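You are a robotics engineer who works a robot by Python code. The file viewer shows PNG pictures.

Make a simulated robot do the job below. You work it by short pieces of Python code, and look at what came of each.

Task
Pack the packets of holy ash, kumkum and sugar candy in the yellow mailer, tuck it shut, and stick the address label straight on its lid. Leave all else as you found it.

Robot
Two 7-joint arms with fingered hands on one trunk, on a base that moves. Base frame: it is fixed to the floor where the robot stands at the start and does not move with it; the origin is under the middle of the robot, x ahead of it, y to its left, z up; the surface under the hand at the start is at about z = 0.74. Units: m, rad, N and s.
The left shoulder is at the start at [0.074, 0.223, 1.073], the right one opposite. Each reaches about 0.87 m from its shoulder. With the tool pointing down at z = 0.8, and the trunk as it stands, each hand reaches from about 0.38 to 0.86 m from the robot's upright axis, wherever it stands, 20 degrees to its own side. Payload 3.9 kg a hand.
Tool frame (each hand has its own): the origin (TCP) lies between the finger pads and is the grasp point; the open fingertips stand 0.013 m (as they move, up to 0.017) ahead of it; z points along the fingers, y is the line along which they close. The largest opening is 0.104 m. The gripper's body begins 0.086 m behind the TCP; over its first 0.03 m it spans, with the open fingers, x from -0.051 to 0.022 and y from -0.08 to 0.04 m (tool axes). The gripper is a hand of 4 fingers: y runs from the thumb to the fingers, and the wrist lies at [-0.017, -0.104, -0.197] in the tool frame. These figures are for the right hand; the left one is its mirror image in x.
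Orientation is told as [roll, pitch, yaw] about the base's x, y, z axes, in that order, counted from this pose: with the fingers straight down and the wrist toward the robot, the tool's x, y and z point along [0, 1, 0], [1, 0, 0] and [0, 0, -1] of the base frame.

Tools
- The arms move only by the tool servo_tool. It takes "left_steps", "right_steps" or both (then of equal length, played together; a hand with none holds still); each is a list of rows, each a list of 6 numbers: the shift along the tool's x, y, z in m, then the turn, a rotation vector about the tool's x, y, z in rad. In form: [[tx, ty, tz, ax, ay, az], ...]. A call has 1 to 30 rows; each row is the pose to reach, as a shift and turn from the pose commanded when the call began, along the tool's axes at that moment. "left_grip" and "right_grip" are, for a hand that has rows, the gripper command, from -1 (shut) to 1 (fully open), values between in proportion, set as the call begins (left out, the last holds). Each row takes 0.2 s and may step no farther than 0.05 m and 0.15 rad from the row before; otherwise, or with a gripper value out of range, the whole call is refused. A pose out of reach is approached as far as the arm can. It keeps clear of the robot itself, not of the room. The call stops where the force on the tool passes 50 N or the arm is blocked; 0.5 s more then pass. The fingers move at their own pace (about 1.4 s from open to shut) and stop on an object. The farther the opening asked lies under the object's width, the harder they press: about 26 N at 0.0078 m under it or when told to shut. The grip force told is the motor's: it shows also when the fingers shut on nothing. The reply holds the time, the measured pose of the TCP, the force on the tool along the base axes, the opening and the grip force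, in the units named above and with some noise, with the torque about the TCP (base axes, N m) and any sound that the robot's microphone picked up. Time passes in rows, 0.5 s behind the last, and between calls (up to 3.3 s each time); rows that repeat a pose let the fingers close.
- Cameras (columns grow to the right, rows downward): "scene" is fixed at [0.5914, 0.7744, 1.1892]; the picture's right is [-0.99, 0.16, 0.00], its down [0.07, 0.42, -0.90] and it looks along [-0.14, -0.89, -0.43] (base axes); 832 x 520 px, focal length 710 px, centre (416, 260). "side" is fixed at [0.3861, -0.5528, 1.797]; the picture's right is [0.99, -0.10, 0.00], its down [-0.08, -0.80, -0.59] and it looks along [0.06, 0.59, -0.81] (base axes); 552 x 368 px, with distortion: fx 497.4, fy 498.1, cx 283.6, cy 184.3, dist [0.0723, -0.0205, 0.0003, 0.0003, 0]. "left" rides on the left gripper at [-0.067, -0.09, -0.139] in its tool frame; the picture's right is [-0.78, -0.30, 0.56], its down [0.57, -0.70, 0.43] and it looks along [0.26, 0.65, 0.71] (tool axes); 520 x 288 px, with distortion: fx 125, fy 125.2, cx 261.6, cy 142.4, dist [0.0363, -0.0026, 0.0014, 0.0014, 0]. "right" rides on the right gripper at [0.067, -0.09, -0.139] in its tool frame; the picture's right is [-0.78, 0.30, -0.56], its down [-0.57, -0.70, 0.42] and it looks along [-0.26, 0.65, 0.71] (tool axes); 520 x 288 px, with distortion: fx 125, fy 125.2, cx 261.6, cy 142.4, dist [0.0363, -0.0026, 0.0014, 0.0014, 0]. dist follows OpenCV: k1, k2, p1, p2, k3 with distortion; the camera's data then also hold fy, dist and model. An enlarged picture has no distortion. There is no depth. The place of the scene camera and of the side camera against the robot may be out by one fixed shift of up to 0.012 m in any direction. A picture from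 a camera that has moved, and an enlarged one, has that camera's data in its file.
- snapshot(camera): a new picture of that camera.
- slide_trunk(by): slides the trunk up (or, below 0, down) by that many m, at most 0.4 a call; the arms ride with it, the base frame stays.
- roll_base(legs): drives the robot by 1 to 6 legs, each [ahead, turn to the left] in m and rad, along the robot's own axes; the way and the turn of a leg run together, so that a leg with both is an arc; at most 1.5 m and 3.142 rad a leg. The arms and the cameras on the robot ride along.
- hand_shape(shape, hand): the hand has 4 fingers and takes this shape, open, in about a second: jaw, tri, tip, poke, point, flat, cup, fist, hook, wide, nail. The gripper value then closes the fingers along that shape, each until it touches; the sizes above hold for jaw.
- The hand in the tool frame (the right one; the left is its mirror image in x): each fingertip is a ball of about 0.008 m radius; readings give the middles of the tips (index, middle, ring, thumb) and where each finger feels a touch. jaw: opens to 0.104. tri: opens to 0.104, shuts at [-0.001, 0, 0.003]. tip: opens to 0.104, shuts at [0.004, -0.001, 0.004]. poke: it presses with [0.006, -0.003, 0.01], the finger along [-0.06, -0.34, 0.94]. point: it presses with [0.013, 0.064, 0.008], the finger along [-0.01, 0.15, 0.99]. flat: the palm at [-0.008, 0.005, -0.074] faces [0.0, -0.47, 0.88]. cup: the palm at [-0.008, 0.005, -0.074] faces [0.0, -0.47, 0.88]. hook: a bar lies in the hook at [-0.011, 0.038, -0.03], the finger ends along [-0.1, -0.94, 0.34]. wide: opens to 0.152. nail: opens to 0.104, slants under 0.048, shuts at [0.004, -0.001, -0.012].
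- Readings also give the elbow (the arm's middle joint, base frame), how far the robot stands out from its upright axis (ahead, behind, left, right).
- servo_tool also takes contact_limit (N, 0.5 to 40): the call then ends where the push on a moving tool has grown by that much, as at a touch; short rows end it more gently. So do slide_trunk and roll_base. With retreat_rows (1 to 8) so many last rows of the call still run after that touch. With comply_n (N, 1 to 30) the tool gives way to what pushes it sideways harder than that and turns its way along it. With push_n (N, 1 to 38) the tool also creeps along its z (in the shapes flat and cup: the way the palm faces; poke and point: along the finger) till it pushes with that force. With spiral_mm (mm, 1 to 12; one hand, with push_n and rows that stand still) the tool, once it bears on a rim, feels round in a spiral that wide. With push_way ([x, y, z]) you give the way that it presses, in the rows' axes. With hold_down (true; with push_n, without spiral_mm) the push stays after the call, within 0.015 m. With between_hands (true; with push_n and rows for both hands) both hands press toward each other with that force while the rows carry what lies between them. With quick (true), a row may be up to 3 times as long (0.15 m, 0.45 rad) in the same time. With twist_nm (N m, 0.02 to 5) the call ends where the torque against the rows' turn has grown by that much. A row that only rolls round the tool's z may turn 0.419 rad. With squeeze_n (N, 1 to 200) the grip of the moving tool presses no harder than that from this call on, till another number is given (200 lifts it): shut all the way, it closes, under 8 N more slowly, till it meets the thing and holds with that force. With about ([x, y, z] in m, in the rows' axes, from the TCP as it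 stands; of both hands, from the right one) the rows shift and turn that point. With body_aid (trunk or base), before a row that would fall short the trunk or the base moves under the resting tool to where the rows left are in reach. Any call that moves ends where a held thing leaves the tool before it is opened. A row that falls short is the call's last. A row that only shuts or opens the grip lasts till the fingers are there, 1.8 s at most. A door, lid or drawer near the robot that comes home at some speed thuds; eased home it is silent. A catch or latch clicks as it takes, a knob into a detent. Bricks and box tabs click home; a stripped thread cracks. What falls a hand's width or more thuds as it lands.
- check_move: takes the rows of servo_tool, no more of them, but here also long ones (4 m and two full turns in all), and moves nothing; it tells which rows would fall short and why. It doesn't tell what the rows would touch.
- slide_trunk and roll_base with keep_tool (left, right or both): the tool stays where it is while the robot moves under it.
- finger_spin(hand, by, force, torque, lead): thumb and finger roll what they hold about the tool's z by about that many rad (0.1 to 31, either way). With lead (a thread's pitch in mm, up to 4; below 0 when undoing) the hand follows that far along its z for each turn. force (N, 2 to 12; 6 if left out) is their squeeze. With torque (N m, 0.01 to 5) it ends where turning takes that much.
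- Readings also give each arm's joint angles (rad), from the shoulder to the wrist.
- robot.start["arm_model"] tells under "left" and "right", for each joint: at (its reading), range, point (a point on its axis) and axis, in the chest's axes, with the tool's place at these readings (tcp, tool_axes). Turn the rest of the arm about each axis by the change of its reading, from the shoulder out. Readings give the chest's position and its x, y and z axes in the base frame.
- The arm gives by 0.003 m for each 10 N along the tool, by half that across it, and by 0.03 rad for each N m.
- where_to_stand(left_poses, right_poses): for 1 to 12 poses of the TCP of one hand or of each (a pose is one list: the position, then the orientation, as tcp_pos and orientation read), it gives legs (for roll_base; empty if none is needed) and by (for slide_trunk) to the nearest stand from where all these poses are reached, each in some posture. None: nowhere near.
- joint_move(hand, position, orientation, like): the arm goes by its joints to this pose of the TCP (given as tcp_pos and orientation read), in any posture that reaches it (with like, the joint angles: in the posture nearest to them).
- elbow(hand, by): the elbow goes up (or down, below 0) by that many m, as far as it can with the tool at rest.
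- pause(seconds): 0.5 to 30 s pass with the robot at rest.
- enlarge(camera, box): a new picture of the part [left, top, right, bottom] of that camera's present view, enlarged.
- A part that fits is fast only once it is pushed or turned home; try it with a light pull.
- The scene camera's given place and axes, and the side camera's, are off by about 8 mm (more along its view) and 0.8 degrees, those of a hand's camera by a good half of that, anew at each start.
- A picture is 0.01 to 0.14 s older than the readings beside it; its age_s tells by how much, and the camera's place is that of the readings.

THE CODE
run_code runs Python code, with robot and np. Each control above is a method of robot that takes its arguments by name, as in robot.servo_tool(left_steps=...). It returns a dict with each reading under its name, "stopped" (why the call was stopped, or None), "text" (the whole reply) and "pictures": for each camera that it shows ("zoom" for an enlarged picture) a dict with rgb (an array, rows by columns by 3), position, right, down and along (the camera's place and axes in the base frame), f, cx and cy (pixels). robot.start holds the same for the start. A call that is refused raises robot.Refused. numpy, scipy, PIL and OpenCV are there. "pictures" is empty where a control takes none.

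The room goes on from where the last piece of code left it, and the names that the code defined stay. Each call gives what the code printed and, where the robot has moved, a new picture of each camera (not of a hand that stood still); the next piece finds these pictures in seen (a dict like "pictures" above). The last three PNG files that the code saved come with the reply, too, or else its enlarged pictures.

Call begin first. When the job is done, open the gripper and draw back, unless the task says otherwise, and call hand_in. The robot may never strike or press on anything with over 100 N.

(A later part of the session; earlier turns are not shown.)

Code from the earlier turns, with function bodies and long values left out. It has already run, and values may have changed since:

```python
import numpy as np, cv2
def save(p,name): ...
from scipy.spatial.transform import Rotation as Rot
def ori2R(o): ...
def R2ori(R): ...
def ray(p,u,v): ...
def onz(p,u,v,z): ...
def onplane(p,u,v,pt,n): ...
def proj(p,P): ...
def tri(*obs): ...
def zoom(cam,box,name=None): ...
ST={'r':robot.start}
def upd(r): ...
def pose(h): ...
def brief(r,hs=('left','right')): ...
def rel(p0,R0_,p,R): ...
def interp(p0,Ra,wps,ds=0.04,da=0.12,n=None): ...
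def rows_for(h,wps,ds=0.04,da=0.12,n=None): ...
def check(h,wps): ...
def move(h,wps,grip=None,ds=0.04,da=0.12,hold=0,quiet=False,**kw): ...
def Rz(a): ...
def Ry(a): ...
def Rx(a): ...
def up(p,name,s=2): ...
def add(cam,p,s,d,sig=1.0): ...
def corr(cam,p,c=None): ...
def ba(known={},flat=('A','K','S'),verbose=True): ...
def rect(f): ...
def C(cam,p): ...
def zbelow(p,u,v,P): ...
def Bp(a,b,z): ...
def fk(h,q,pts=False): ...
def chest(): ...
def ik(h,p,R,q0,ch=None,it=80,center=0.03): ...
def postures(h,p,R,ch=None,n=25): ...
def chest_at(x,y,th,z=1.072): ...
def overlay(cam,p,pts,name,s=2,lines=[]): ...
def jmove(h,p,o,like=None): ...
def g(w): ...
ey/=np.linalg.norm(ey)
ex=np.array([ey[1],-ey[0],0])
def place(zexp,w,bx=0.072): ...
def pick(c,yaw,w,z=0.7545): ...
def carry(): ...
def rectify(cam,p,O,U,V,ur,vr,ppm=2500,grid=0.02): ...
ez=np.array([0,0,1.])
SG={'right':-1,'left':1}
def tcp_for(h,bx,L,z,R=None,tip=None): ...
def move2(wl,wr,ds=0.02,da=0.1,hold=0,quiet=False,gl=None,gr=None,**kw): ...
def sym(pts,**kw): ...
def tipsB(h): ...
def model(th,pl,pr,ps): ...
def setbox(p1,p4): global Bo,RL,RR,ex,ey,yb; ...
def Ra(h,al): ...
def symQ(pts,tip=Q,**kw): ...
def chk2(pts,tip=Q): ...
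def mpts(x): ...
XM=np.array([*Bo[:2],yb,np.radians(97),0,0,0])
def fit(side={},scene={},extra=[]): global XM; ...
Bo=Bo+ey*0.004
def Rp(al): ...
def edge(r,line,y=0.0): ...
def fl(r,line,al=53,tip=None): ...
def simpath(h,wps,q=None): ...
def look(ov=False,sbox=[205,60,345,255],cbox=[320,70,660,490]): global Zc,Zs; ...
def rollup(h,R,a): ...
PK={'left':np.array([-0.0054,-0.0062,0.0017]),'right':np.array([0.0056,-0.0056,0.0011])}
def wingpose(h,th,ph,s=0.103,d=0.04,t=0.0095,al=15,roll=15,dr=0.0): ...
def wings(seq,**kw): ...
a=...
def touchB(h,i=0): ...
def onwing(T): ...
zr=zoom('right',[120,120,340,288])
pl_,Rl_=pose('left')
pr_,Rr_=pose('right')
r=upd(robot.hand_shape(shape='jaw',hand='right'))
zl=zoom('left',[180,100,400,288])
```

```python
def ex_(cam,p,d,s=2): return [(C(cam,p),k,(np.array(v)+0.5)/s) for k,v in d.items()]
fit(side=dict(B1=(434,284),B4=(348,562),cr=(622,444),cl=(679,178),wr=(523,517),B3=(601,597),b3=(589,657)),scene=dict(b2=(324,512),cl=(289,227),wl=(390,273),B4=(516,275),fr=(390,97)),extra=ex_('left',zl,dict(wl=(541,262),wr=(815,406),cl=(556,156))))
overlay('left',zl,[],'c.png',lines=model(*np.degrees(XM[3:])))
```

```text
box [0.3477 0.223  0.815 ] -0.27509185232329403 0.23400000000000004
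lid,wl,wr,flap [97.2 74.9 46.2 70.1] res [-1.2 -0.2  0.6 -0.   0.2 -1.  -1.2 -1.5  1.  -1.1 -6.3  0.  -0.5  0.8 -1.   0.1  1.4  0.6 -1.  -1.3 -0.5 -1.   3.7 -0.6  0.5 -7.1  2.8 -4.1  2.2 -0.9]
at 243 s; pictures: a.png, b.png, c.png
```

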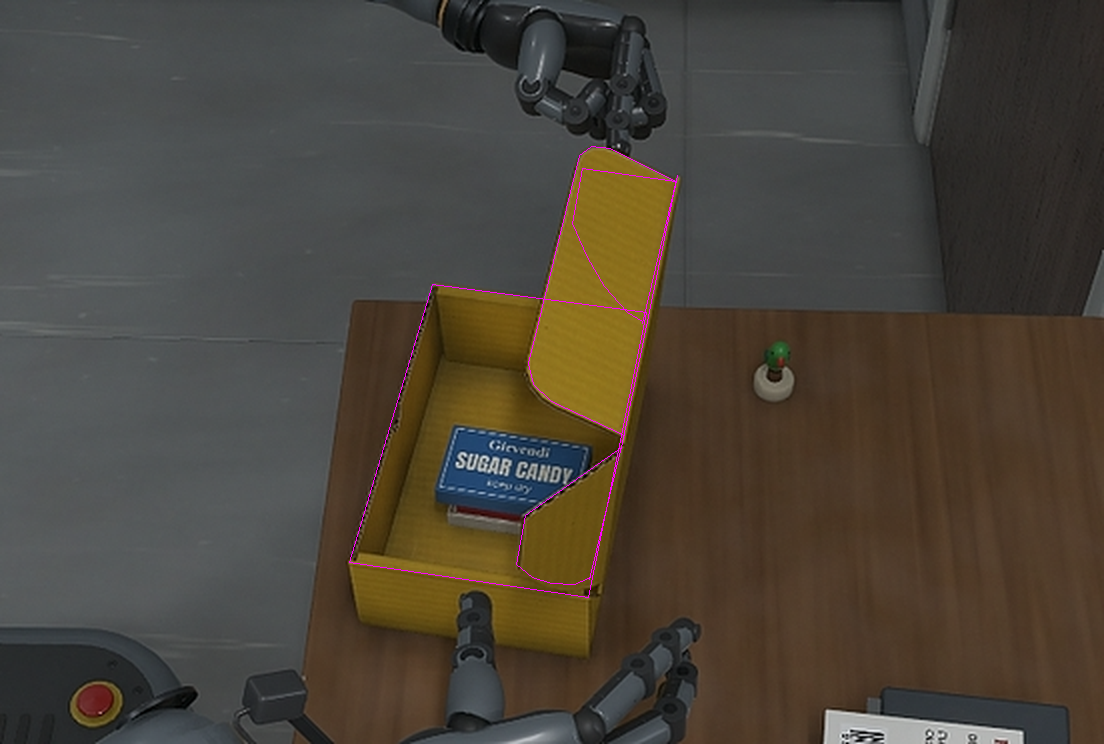

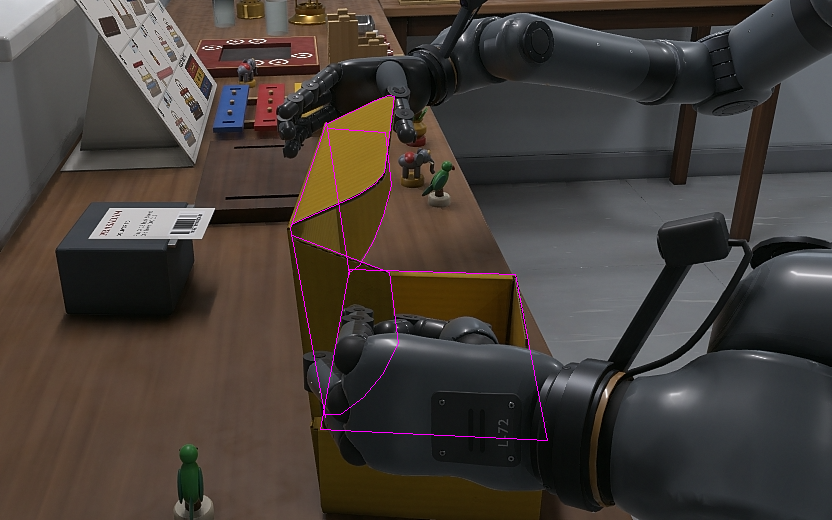

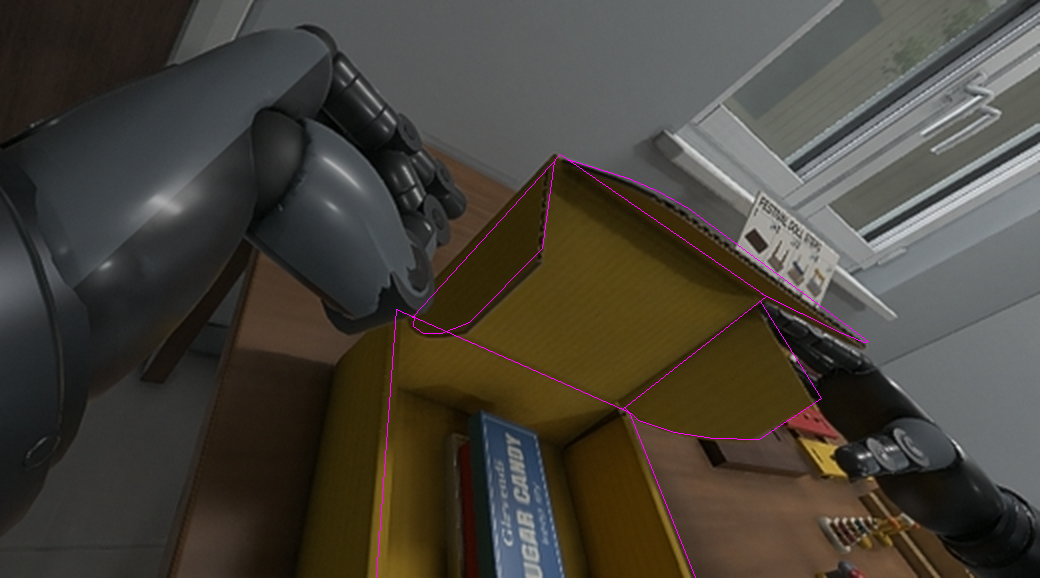

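```python
r=upd(robot.hand_shape(shape='tip',hand='right')); print(r['right_fingertips'],r['right_grip_width'])
IT=np.array(r['right_fingertips'][0])
def wpt(h,th,ph,s,d,t=0.0,dr=0):
    th,ph=np.radians([th,ph]); H=Bp(0.1485,0,0.8165); u=-ex*np.cos(th)+ez*np.sin(th); n=-ex*np.sin(th)-ez*np.cos(th)
    v=u*s+n*(d*np.sin(ph)-t*np.cos(ph)); v=v*(1-dr/np.linalg.norm(v))
    return H+v+ey*SG[h]*(0.105+d*np.cos(ph)+t*np.sin(ph))
Q3=np.array([0.0115,0.0475,-0.009])
def rpose(P,al,tip,roll=0):
    R=rollup('right',Ra('right',al),roll); return (P-R@tip,R)
E=wpt('right',97,46,0.097,0.061)
wr=[rpose(E-ey*0.05+ex*0.005,30,Q3),rpose(E-ey*0.02+ex*0.003,55,Q3)]
check('right',wr+[rpose(wpt('right',97,100,0.097,0.061),50,Q3)])
r=move2([wingpose('left',97,75,s=0.1,d=0.045,t=0.035,al=20),wingpose('left',97,75,s=0.1,d=0.045,t=0.014,al=20)],wr,ds=0.012,hold=1)
print(tipsB('right'),r['right_joint angles'],r['right_elbow'])
look(True)
zr=zoom('right',[160,90,360,260]); overlay('right',zr,[],'c.png',lines=model(*np.degrees(XM[3:])))
```

```text
[[0.0118, 0.0581, 0.0035], [-0.0117, -0.0031, -0.0438], [-0.0302, -0.0066, -0.0489], [0.0003, -0.0603, 0.0003]] 0.1041
every row is in reach
right fingertips at the last pose, as now bent (base frame): [[0.435, 0.099, 0.921], [0.367, 0.136, 0.898], [0.361, 0.137, 0.879], [0.385, 0.206, 0.908]]
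t=248.5 stopped=None
 left: p=[0.5059, 0.3198, 0.9164] o=[-1.321, -0.09, 0.07] F=[0.0, -0.1, 0.1] T=[-0.05, 0.02, 0.0] w=0.0 ff=0.1
 right: p=[0.4113, 0.0769, 0.9064] o=[1.565, -0.004, -1.236] F=[-0.8, 0.0, -0.2] T=[0.03, 0.02, -0.02] w=0.104 ff=0.1
[[ 0.1371 -0.1688  0.9184]
 [ 0.0611 -0.1472  0.8957]
 [ 0.0527 -0.1491  0.8769]
 [ 0.0666 -0.0737  0.9065]] [-0.23, 0.051, -0.494, 2.049, -1.276, -0.656, 2.705] [-0.1222, 0.0373, 0.7779]
at 249 s; pictures: scene, right, left, side, a.png, b.png, c.png
```

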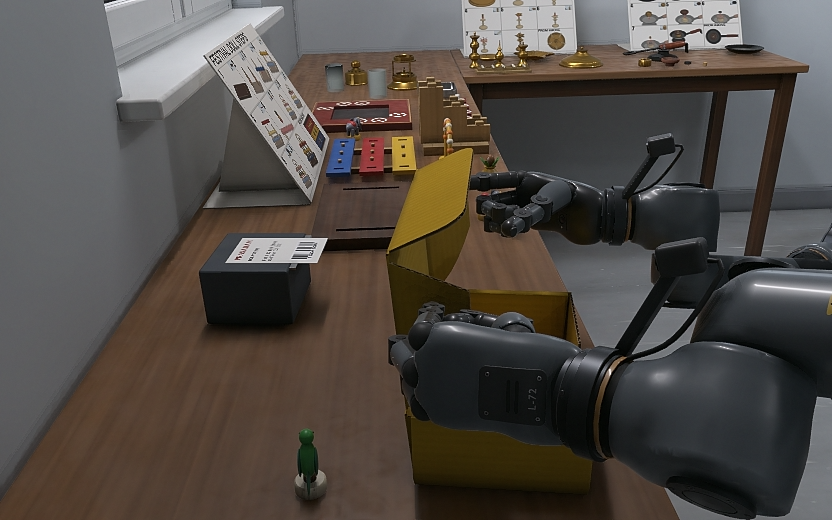

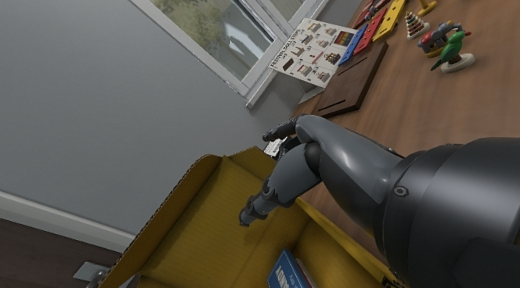

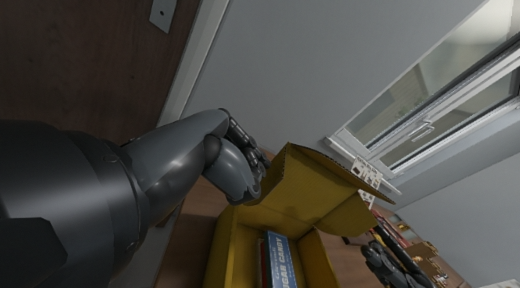

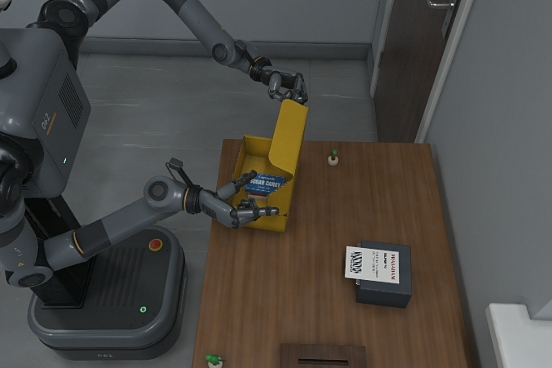

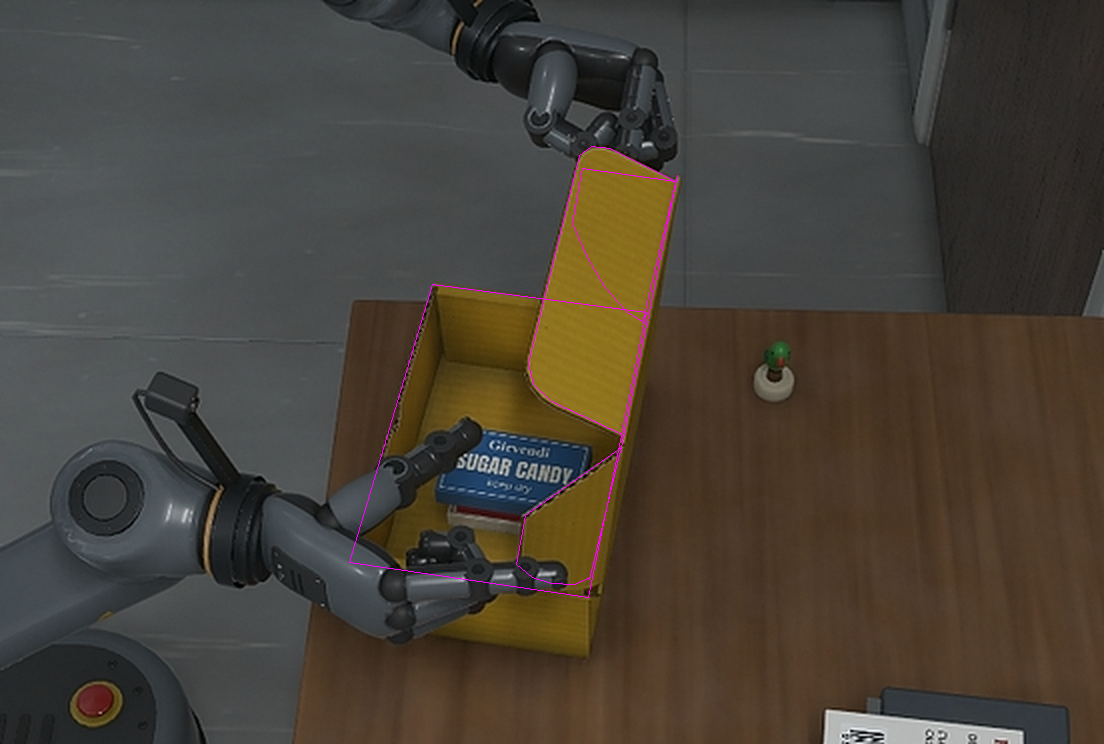

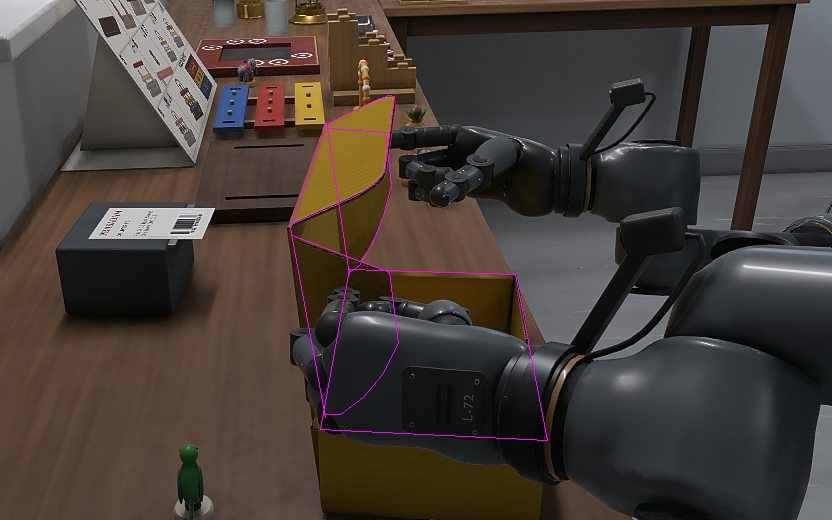

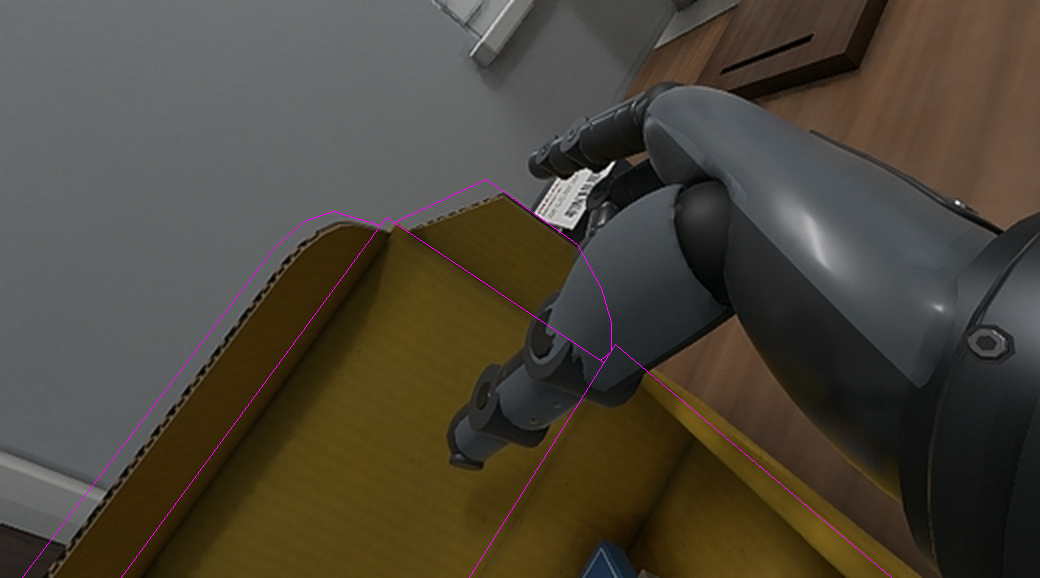

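```python
wl=[];wr=[]
for a,b in [(75,46),(81,56),(87,67),(93,78)]:
    wl.append(wingpose('left',97,a,s=0.1,d=0.045,al=20)); wr.append(rpose(wpt('right',97,b,0.097,0.061)+ex*0.003,55,Q3))
r=move2(wl,wr,ds=0.003,hold=3,contact_limit=10)
for h in('left','right'):
    if h+'_touch' in r: print(h,touchB(h),onwing(touchB(h)),tipsB(h)[0])
XM[4:6]=np.radians([93,78]); look(True)
zr=zoom('right',[120,90,340,288]); overlay('right',zr,[],'c.png',lines=model(*np.degrees(XM[3:])))
```

```text
t=253.4 stopped=None
 left: p=[0.4956, 0.3017, 0.9164] o=[-1.329, -0.085, 0.063] F=[0.3, 0.9, -0.2] T=[0.01, 0.01, 0.03] w=0.0 ff=0.0
 right: p=[0.4081, 0.1284, 0.9092] o=[1.571, 0.003, -1.237] F=[0.2, -1.5, -0.1] T=[0.04, 0.01, -0.02] w=0.0982 ff=0.1
  > left_touch: [[-0.0109, -0.001, 0.0112], -, -, -]
  > right_touch: [[0.0108, 0.044, 0.0075], -, -, -]
left [0.1239 0.1027 0.9242] ('s', np.float64(0.1037), 'd', np.float64(0.038), 'phi', np.float64(93.5)) [0.1203 0.1112 0.9226]
right [ 0.1152 -0.1064  0.9199] ('s', np.float64(0.0984), 'd', np.float64(0.046), 'phi', np.float64(88.2)) [ 0.1158 -0.1121  0.9194]
at 254 s; pictures: scene, right, left, side, a.png, b.png, c.png
```

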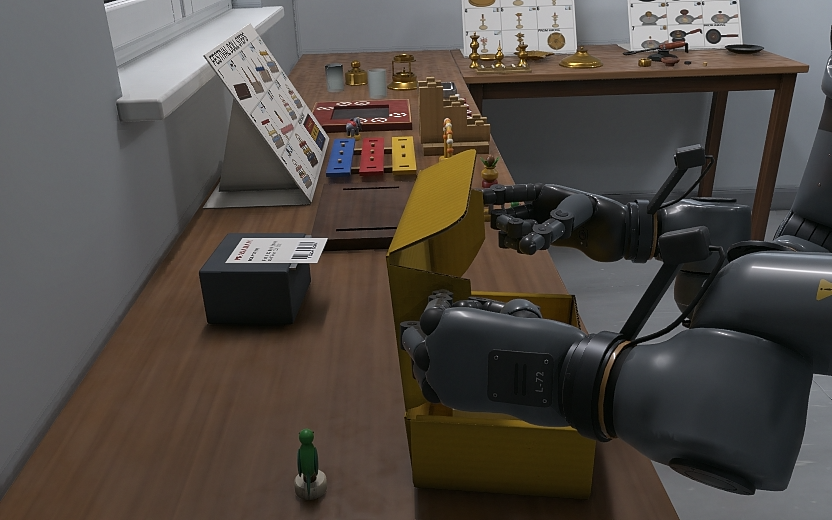

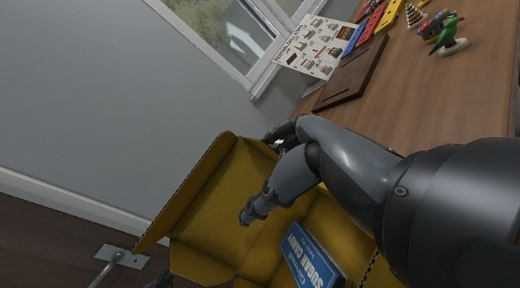

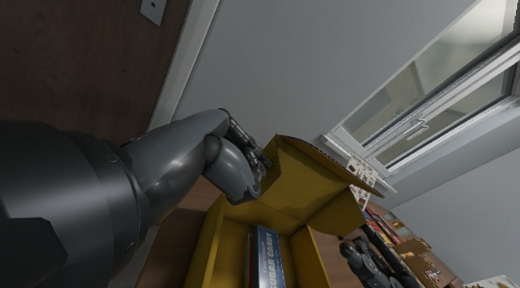

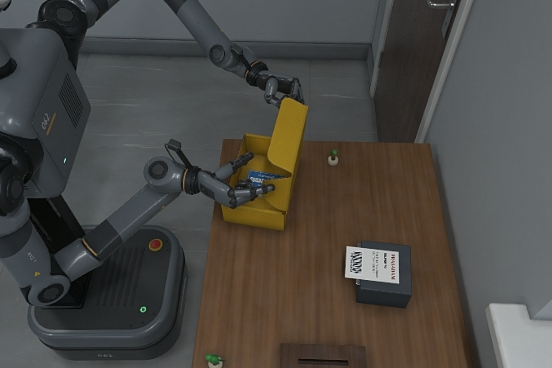

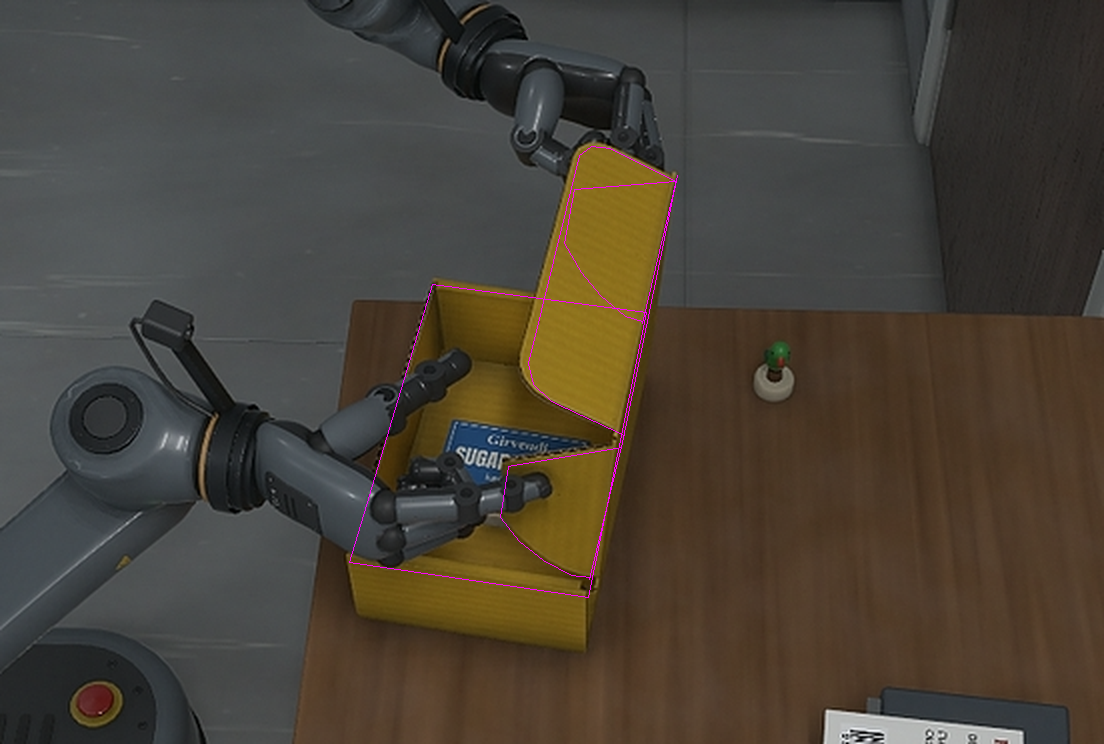

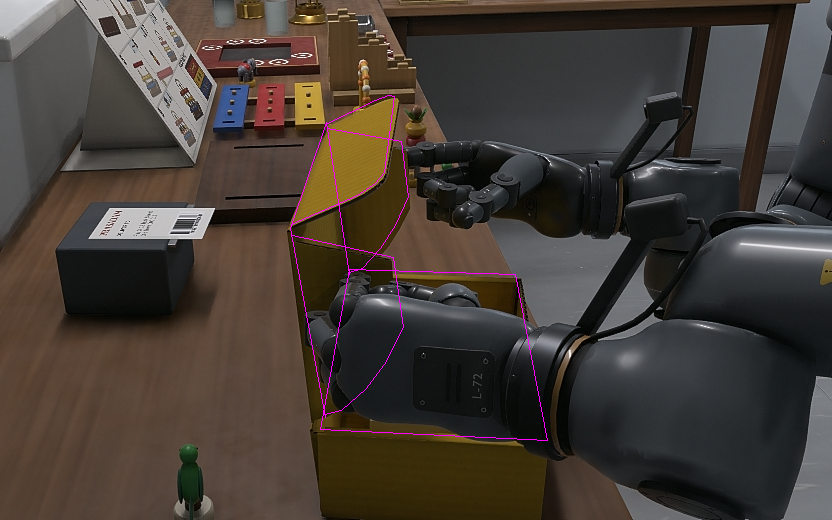

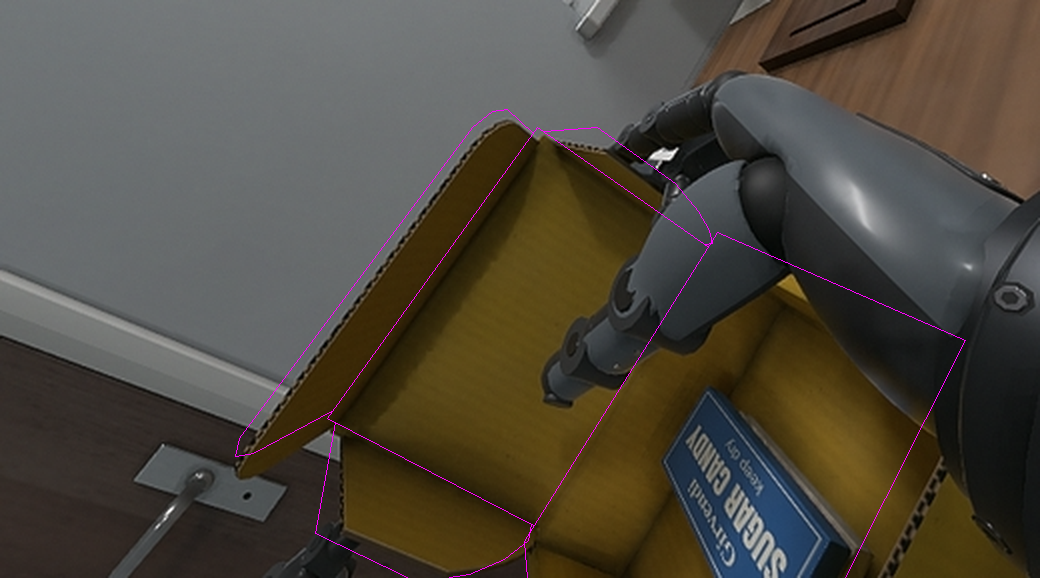

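```python
Bo=Bo+ey*0.004-ex*0.002; XM[:2]=Bo[:2]
IT=np.array(ST['r']['right_fingertips'][0]); print(IT, tipsB('right')[0],tipsB('left')[0])
wr=[rpose(wpt('right',97,b,0.098,0.044,t=0.008),al,IT,roll) for b,al,roll in [(88,45,3),(95,35,6),(102,25,10)]]
def wg(h,th,ph,dr=0):
    if h=='left': return wingpose('left',th,ph,s=0.101,d=0.042,al=20,dr=dr)
    return rpose(wpt('right',th,ph,0.098,0.044,t=0.008,dr=dr),25,IT,10)
check('right',wr+[wg('right',60,102),wg('right',33,102)])
r=move('right',wr,ds=0.003,da=0.04,hold=3,contact_limit=10)
brief(r,('left',))
for h in('left','right'):
    if h+'_touch' in r: print(h,touchB(h),onwing(touchB(h)),tipsB(h)[0],r[h+'_joint angles'])
XM[4:6]=np.radians([100,100]); look(True)
zr=zoom('right',[120,90,340,288]); overlay('right',zr,[],'c.png',lines=model(*np.degrees(XM[3:])))
```

```text
[0.0103 0.049  0.0047] [ 0.1178 -0.1161  0.9194] [0.1223 0.1072 0.9226]
every row is in reach
right fingertips at the last pose, as now bent (base frame): [[0.361, 0.116, 0.833], [0.286, 0.109, 0.815], [0.277, 0.102, 0.797], [0.274, 0.183, 0.814]]
t=258.2 stopped=None
 right: p=[0.3898, 0.1229, 0.9062] o=[1.412, -0.077, -0.706] F=[-1.0, -1.9, 1.2] T=[0.0, -0.04, -0.08] w=0.0975 ff=0.1
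  > left_touch: [[-0.0098, -0.0093, 0.0084], -, -, -]
  > right_touch: [[0.0113, 0.0458, 0.011], -, -, -]
t=258.2 stopped=None
 left: p=[0.4956, 0.3016, 0.9165] o=[-1.329, -0.086, 0.061] F=[0.8, 1.0, 0.1] T=[-0.01, 0.0, 0.0] w=0.0 ff=0.1
  > left_touch: [[-0.0098, -0.0093, 0.0084], -, -, -]
  > right_touch: [[0.0113, 0.0458, 0.011], -, -, -]
left [0.1171 0.0987 0.9232] ('s', np.float64(0.1019), 'd', np.float64(0.045), 'phi', np.float64(98.1)) [0.1142 0.1083 0.9221] [1.052, 1.442, -1.297, 2.082, 2.241, 0.23, 0.627]
right [ 0.1159 -0.0961  0.9191] ('s', np.float64(0.0977), 'd', np.float64(0.0461), 'phi', np.float64(101.1)) [ 0.1161 -0.1033  0.9194] [-0.08, 0.693, -0.585, 2.243, -0.627, -0.541, 2.541]
at 259 s; pictures: scene, right, side, a.png, b.png, c.png
```

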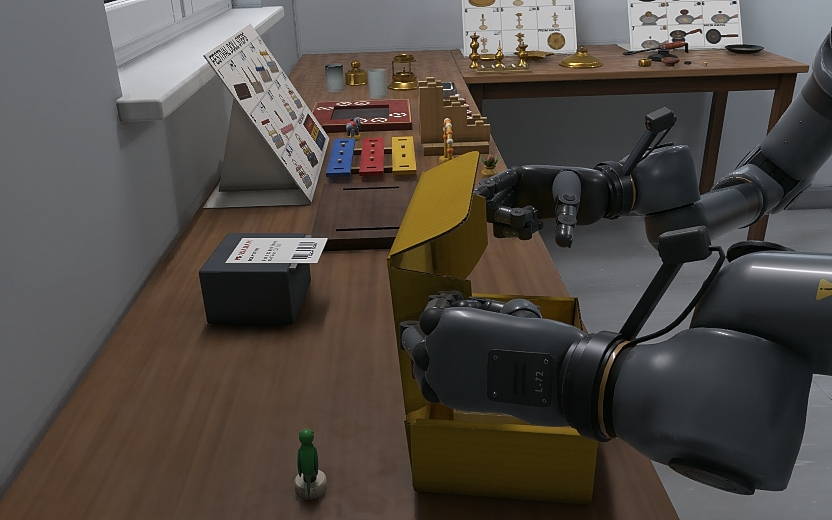

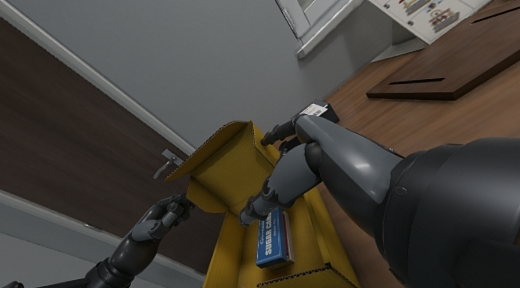

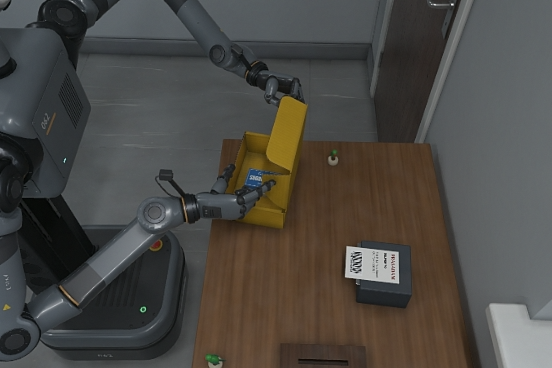

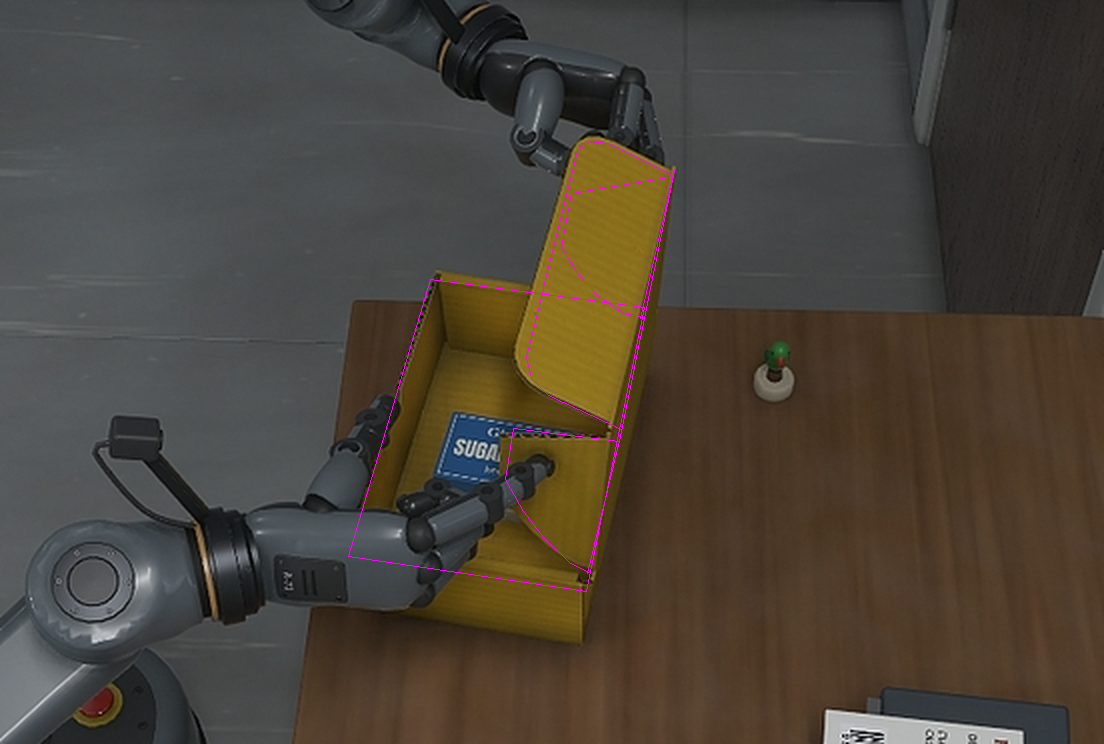

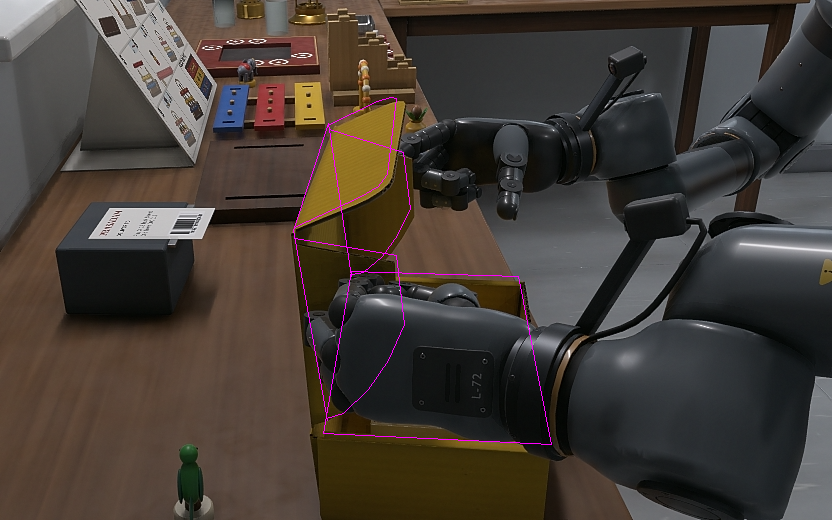

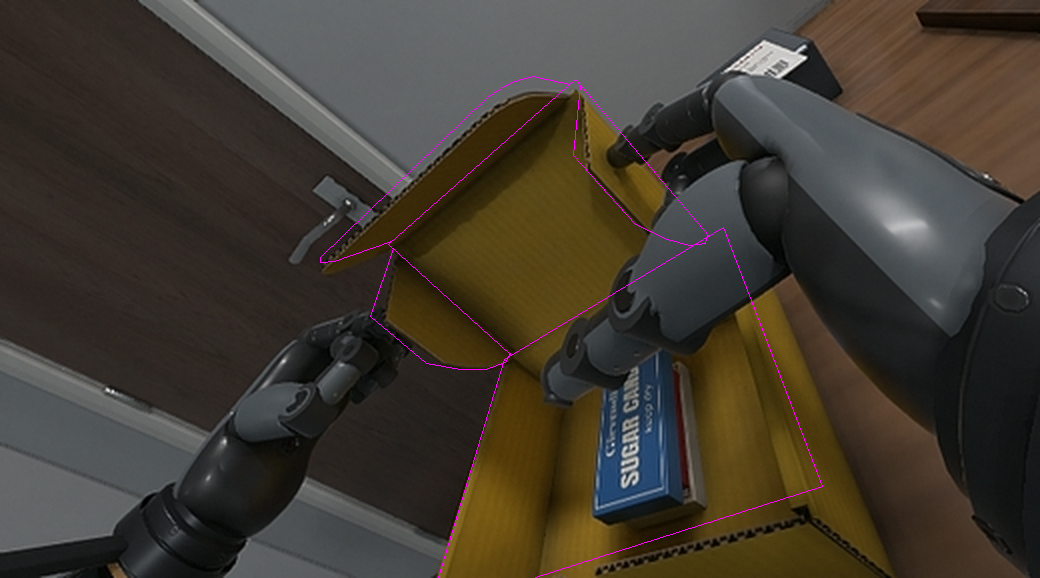

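```python
fit(side=dict(B1=(438,271),cr=(610,432),cl=(674,168),wr=(503,436),b3=(582,643)),scene=dict(b2=(322,519),cl=(294,231),B4=(525,282),fr=(399,101)),extra=ex_('right',zr,dict(wl=(389,325),B4=(806,512))))
T={h:touchB(h) for h in('left','right')}
for h in T: print(h,T[h],onwing(T[h]),tipsB(h)[0])
def tipW(h,i=0):
    p,R=pose(h); return p+R@np.array(ST['r'][h+'_fingertips'][i])
def swing(h,dths,dr=0.0,dal=0.0):
    p,R=pose(h); t=tipW(h); off=R.T@(t-p); H=Bp(0.1485,0,0.8165); v=t-H; lat=(v@ey)*ey; v=v-lat; out=[]
    for k,d in enumerate(dths):
        w=Rot.from_rotvec(-ey*np.radians(d)).as_matrix()@v; w*=1-dr*min(1,d/15)/np.linalg.norm(w)
        R2=Rz(SG[h]*np.radians(dal*d/dths[-1]))@R
        out.append((H+w+lat-R2@off,R2))
    return out
ds_=[5,10,15,20,25,30,36]
print(swing('right',ds_)[-1][0])
r=move2(swing('left',ds_,0.003),swing('right',ds_,0.003,-5),ds=0.004,hold=3,contact_limit=8)
for h in('left','right'): print(h,tipsB(h)[0])
XM[3]=np.radians(60); look(True)
```

```text
box [0.3476 0.2355 0.815 ] -0.3049947311218805 0.23400000000000004
lid,wl,wr,flap [ 96.6 116.   89.1  70.2] res [ -1.3  -0.1  -0.1  -1.2   0.5  -0.8  -2.2  -0.3  -1.3   1.9  -0.1   0.7  -2.    1.3  -0.3  -1.3   4.5  -0.5  -2.1 -10.7   0.6  -0.9]
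left [0.1158 0.0941 0.9232] ('s', np.float64(0.1022), 'd', np.float64(0.046), 'phi', np.float64(103.7)) [0.1126 0.1037 0.9221]
right [ 0.1204 -0.1006  0.9191] ('s', np.float64(0.0987), 'd', np.float64(0.0399), 'phi', np.float64(96.3)) [ 0.1208 -0.1078  0.9194]
[0.3372 0.1395 0.8703]
t=264.3 stopped=None
 left: p=[0.4461, 0.3192, 0.8744] o=[-1.329, -0.086, 0.061] F=[-0.3, 0.1, -0.5] T=[-0.03, 0.0, 0.01] w=0.0 ff=0.0
 right: p=[0.3372, 0.1341, 0.8681] o=[1.416, -0.077, -0.62] F=[-0.4, 1.3, 0.0] T=[-0.03, -0.03, 0.0] w=0.0983 ff=0.0
left [0.0713 0.105  0.8808]
right [ 0.0756 -0.1127  0.8836]
at 264 s; pictures: scene, right, left, side, a.png, b.png
```

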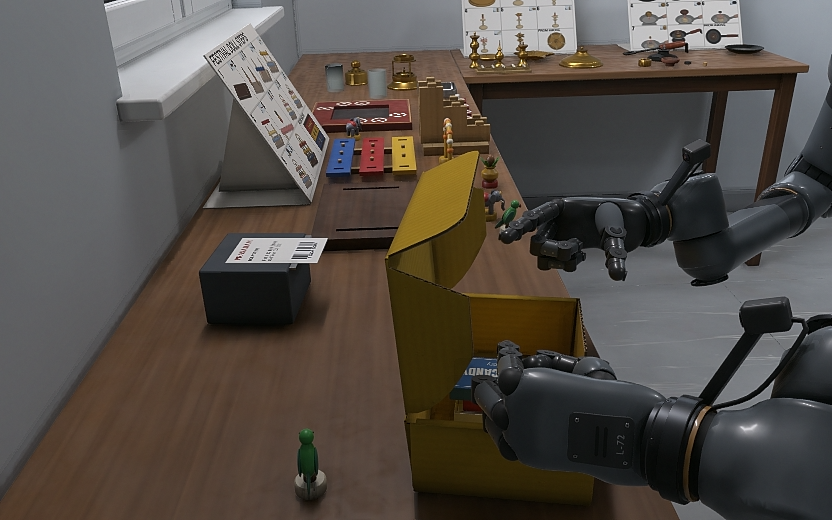

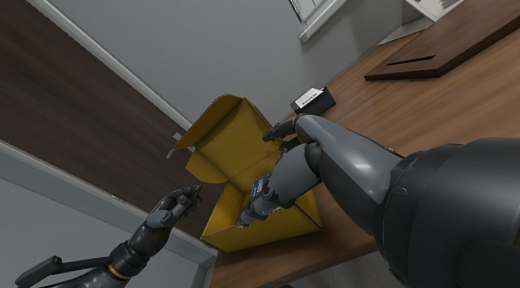

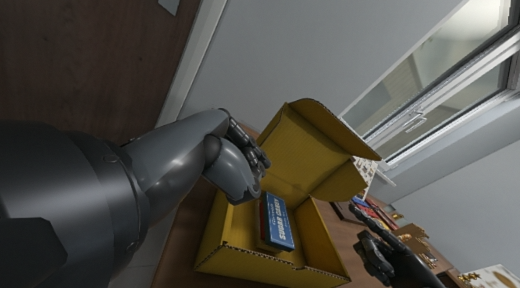

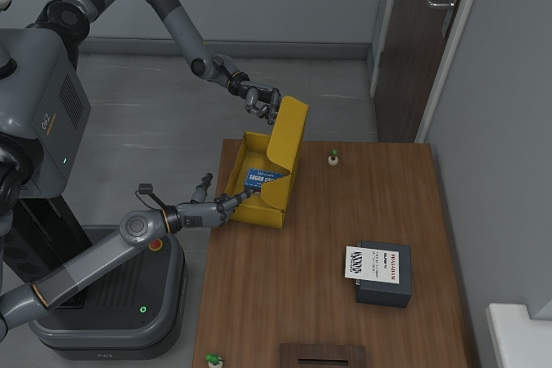

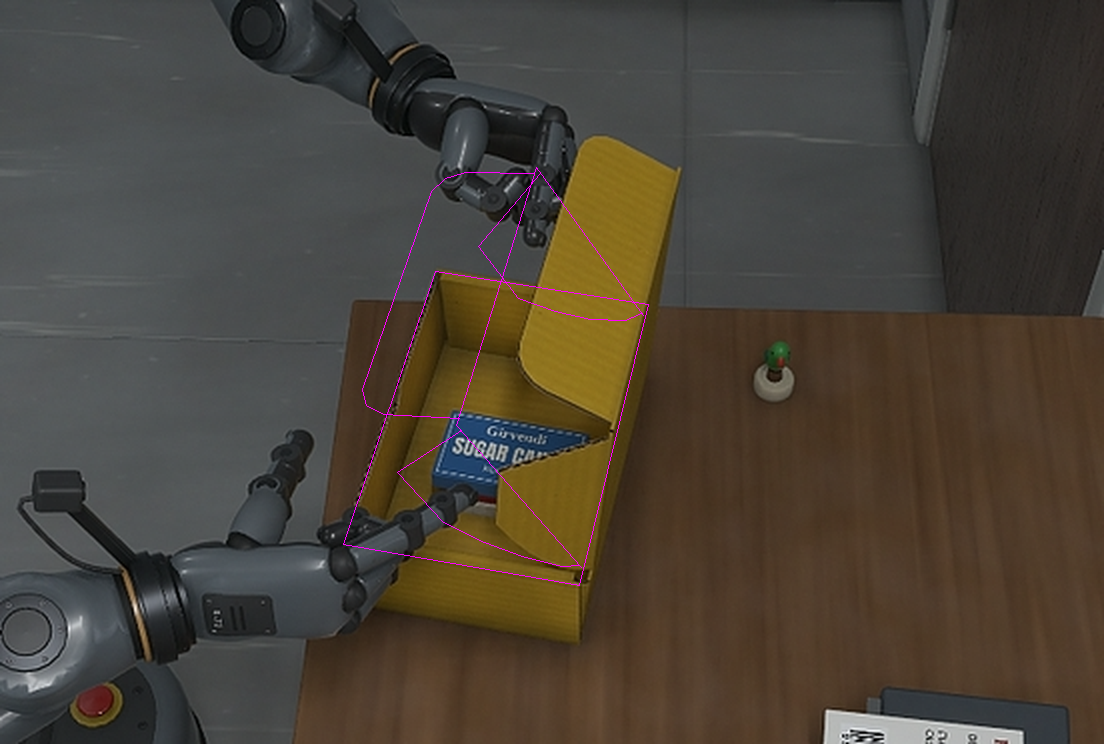

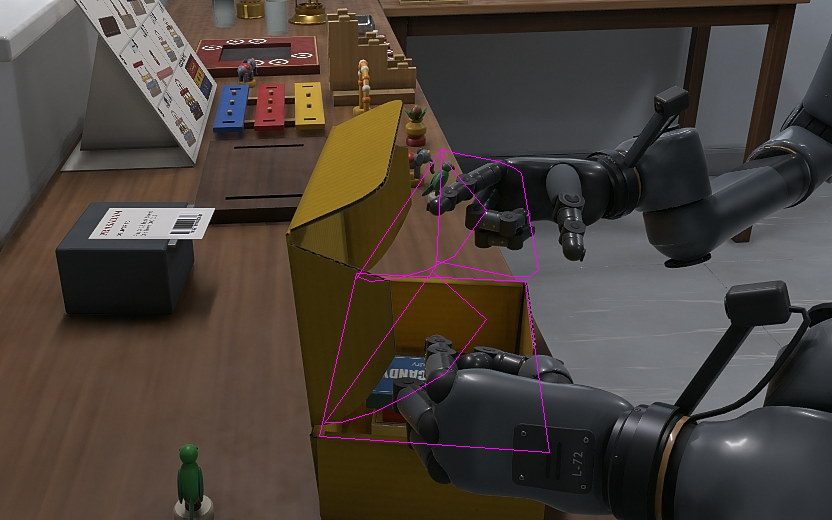

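```python
XM[3]=np.radians(97); XM[4:6]=np.radians([82,68])
zl=zoom('left',[180,80,420,288]); zr=zoom('right',[130,70,350,270])
fit(side=dict(B1=(438,271),cr=(610,432),cl=(680,168),wr=(499,473),b3=(580,643)),scene=dict(b2=(321,519),cl=(289,232),B4=(527,282),fr=(399,101),wl=(393,277)))
overlay('left',zl,[],'b.png',lines=model(*np.degrees(XM[3:]))); overlay('right',zr,[],'c.png',lines=model(*np.degrees(XM[3:])))
```

```text
box [0.3477 0.2365 0.815 ] -0.3114661173109894 0.234
lid,wl,wr,flap [97.1 78.  64.1 70.5] res [-0.7 -0.5  0.3 -0.9 -1.  -0.5  0.1 -0.  -1.   1.8  0.   0.7 -0.   0.3 -1.2 -0.7  3.5 -0.5 -3.8 -0.7]
at 264 s; pictures: a.png, b.png, c.png
```

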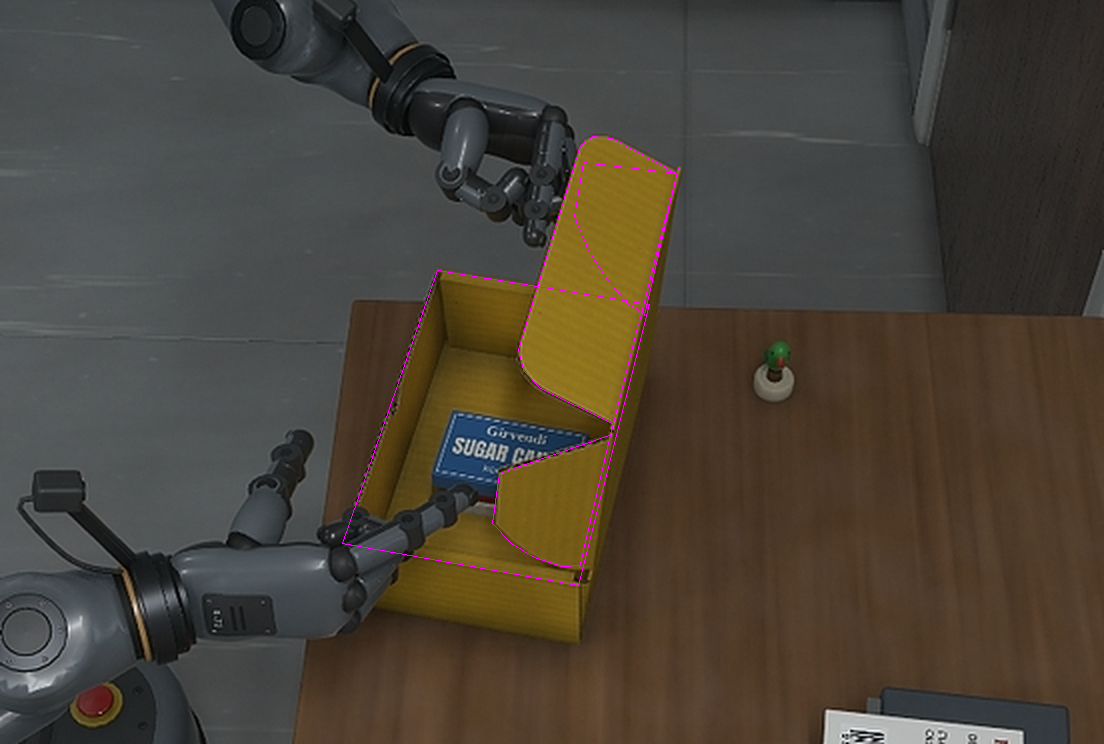

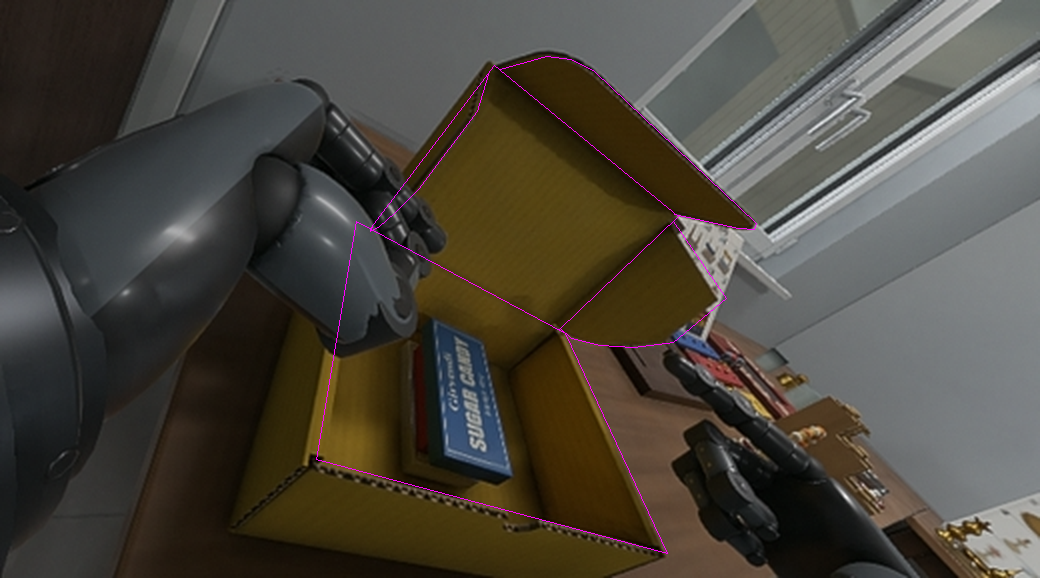

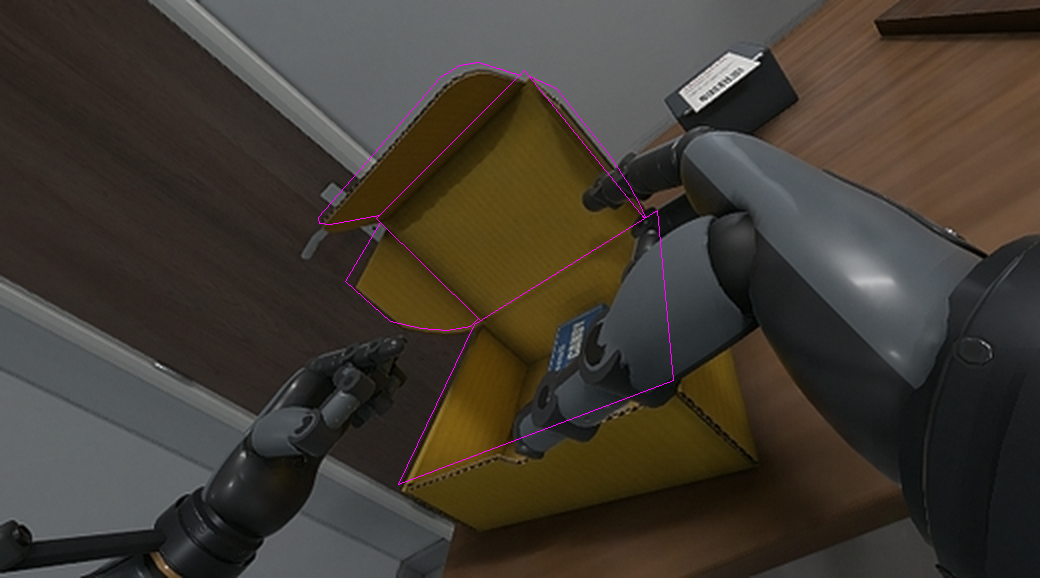

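```python
r=move2([wingpose('left',80,90,s=0.1,d=0.04,t=0.045,al=20)],[rpose(wpt('right',80,90,0.098,0.044,t=0.055),25,IT,8)],ds=0.012,gr=1,quiet=True)
IT=np.array(r['right_fingertips'][0]); print(IT,r['left_fingertips'][0])
r=move2([wingpose('left',97,80,s=0.1,d=0.038,t=0.03,al=20),wingpose('left',97,80,s=0.1,d=0.038,t=0.013,al=20)],[rpose(wpt('right',97,65,0.095,0.042,t=0.03),35,IT,6),rpose(wpt('right',97,65,0.095,0.042,t=0.012),35,IT,6)],ds=0.01,hold=1,quiet=True)
wl=[];wr=[]
for a,b,al,ar in [(80,65,20,35),(95,80,24,38),(108,96,28,42),(113,108,30,45),(117,119,32,45)]:
    wl.append(wingpose('left',97,a,s=0.1,d=0.038,al=al,t=0.0085)); wr.append(rpose(wpt('right',97,b,0.095,0.042,t=0.009),ar,IT,6))
r=move2(wl,wr,ds=0.003,da=0.04,hold=5,contact_limit=10)
for h in('left','right'):
    if h+'_touch' in r: print(h,touchB(h),onwing(touchB(h)),tipsB(h)[0],r[h+'_joint angles'])
XM[4:6]=np.radians([117,119]); look(True)
zr=zoom('right',[120,90,340,288]); overlay('right',zr,[],'c.png',lines=model(*np.degrees(XM[3:])))
```

```text
[0.0117 0.0573 0.0031] [-0.0073, 0.0013, 0.0033]
t=273.2 stopped=None
 left: p=[0.4999, 0.2954, 0.9187] o=[-1.346, -0.141, 0.233] F=[0.3, 1.2, 0.0] T=[0.0, 0.01, 0.0] w=0.0 ff=0.2
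 right: p=[0.4037, 0.1603, 0.8986] o=[1.501, -0.072, -1.097] F=[-0.9, -2.1, -0.6] T=[0.0, -0.02, -0.11] w=0.0978 ff=0.1
  > left_touch: [[-0.011, 0.0031, 0.0117], -, -, -]
  > right_touch: [[0.0107, 0.0478, 0.0102], -, -, -]
left [0.1356 0.0918 0.9272] ('s', np.float64(0.1082), 'd', np.float64(0.0296), 'phi', np.float64(116.4)) [0.1281 0.0974 0.925 ] [1.218, 1.414, -1.473, 2.131, 2.55, 0.497, 0.358]
right [ 0.1175 -0.0809  0.912 ] ('s', np.float64(0.0909), 'd', np.float64(0.0489), 'phi', np.float64(119.6)) [ 0.1151 -0.0852  0.9131] [-0.096, 0.209, -0.716, 2.032, -1.213, -0.829, 2.686]
at 273 s; pictures: scene, right, left, side, a.png, b.png, c.png
```

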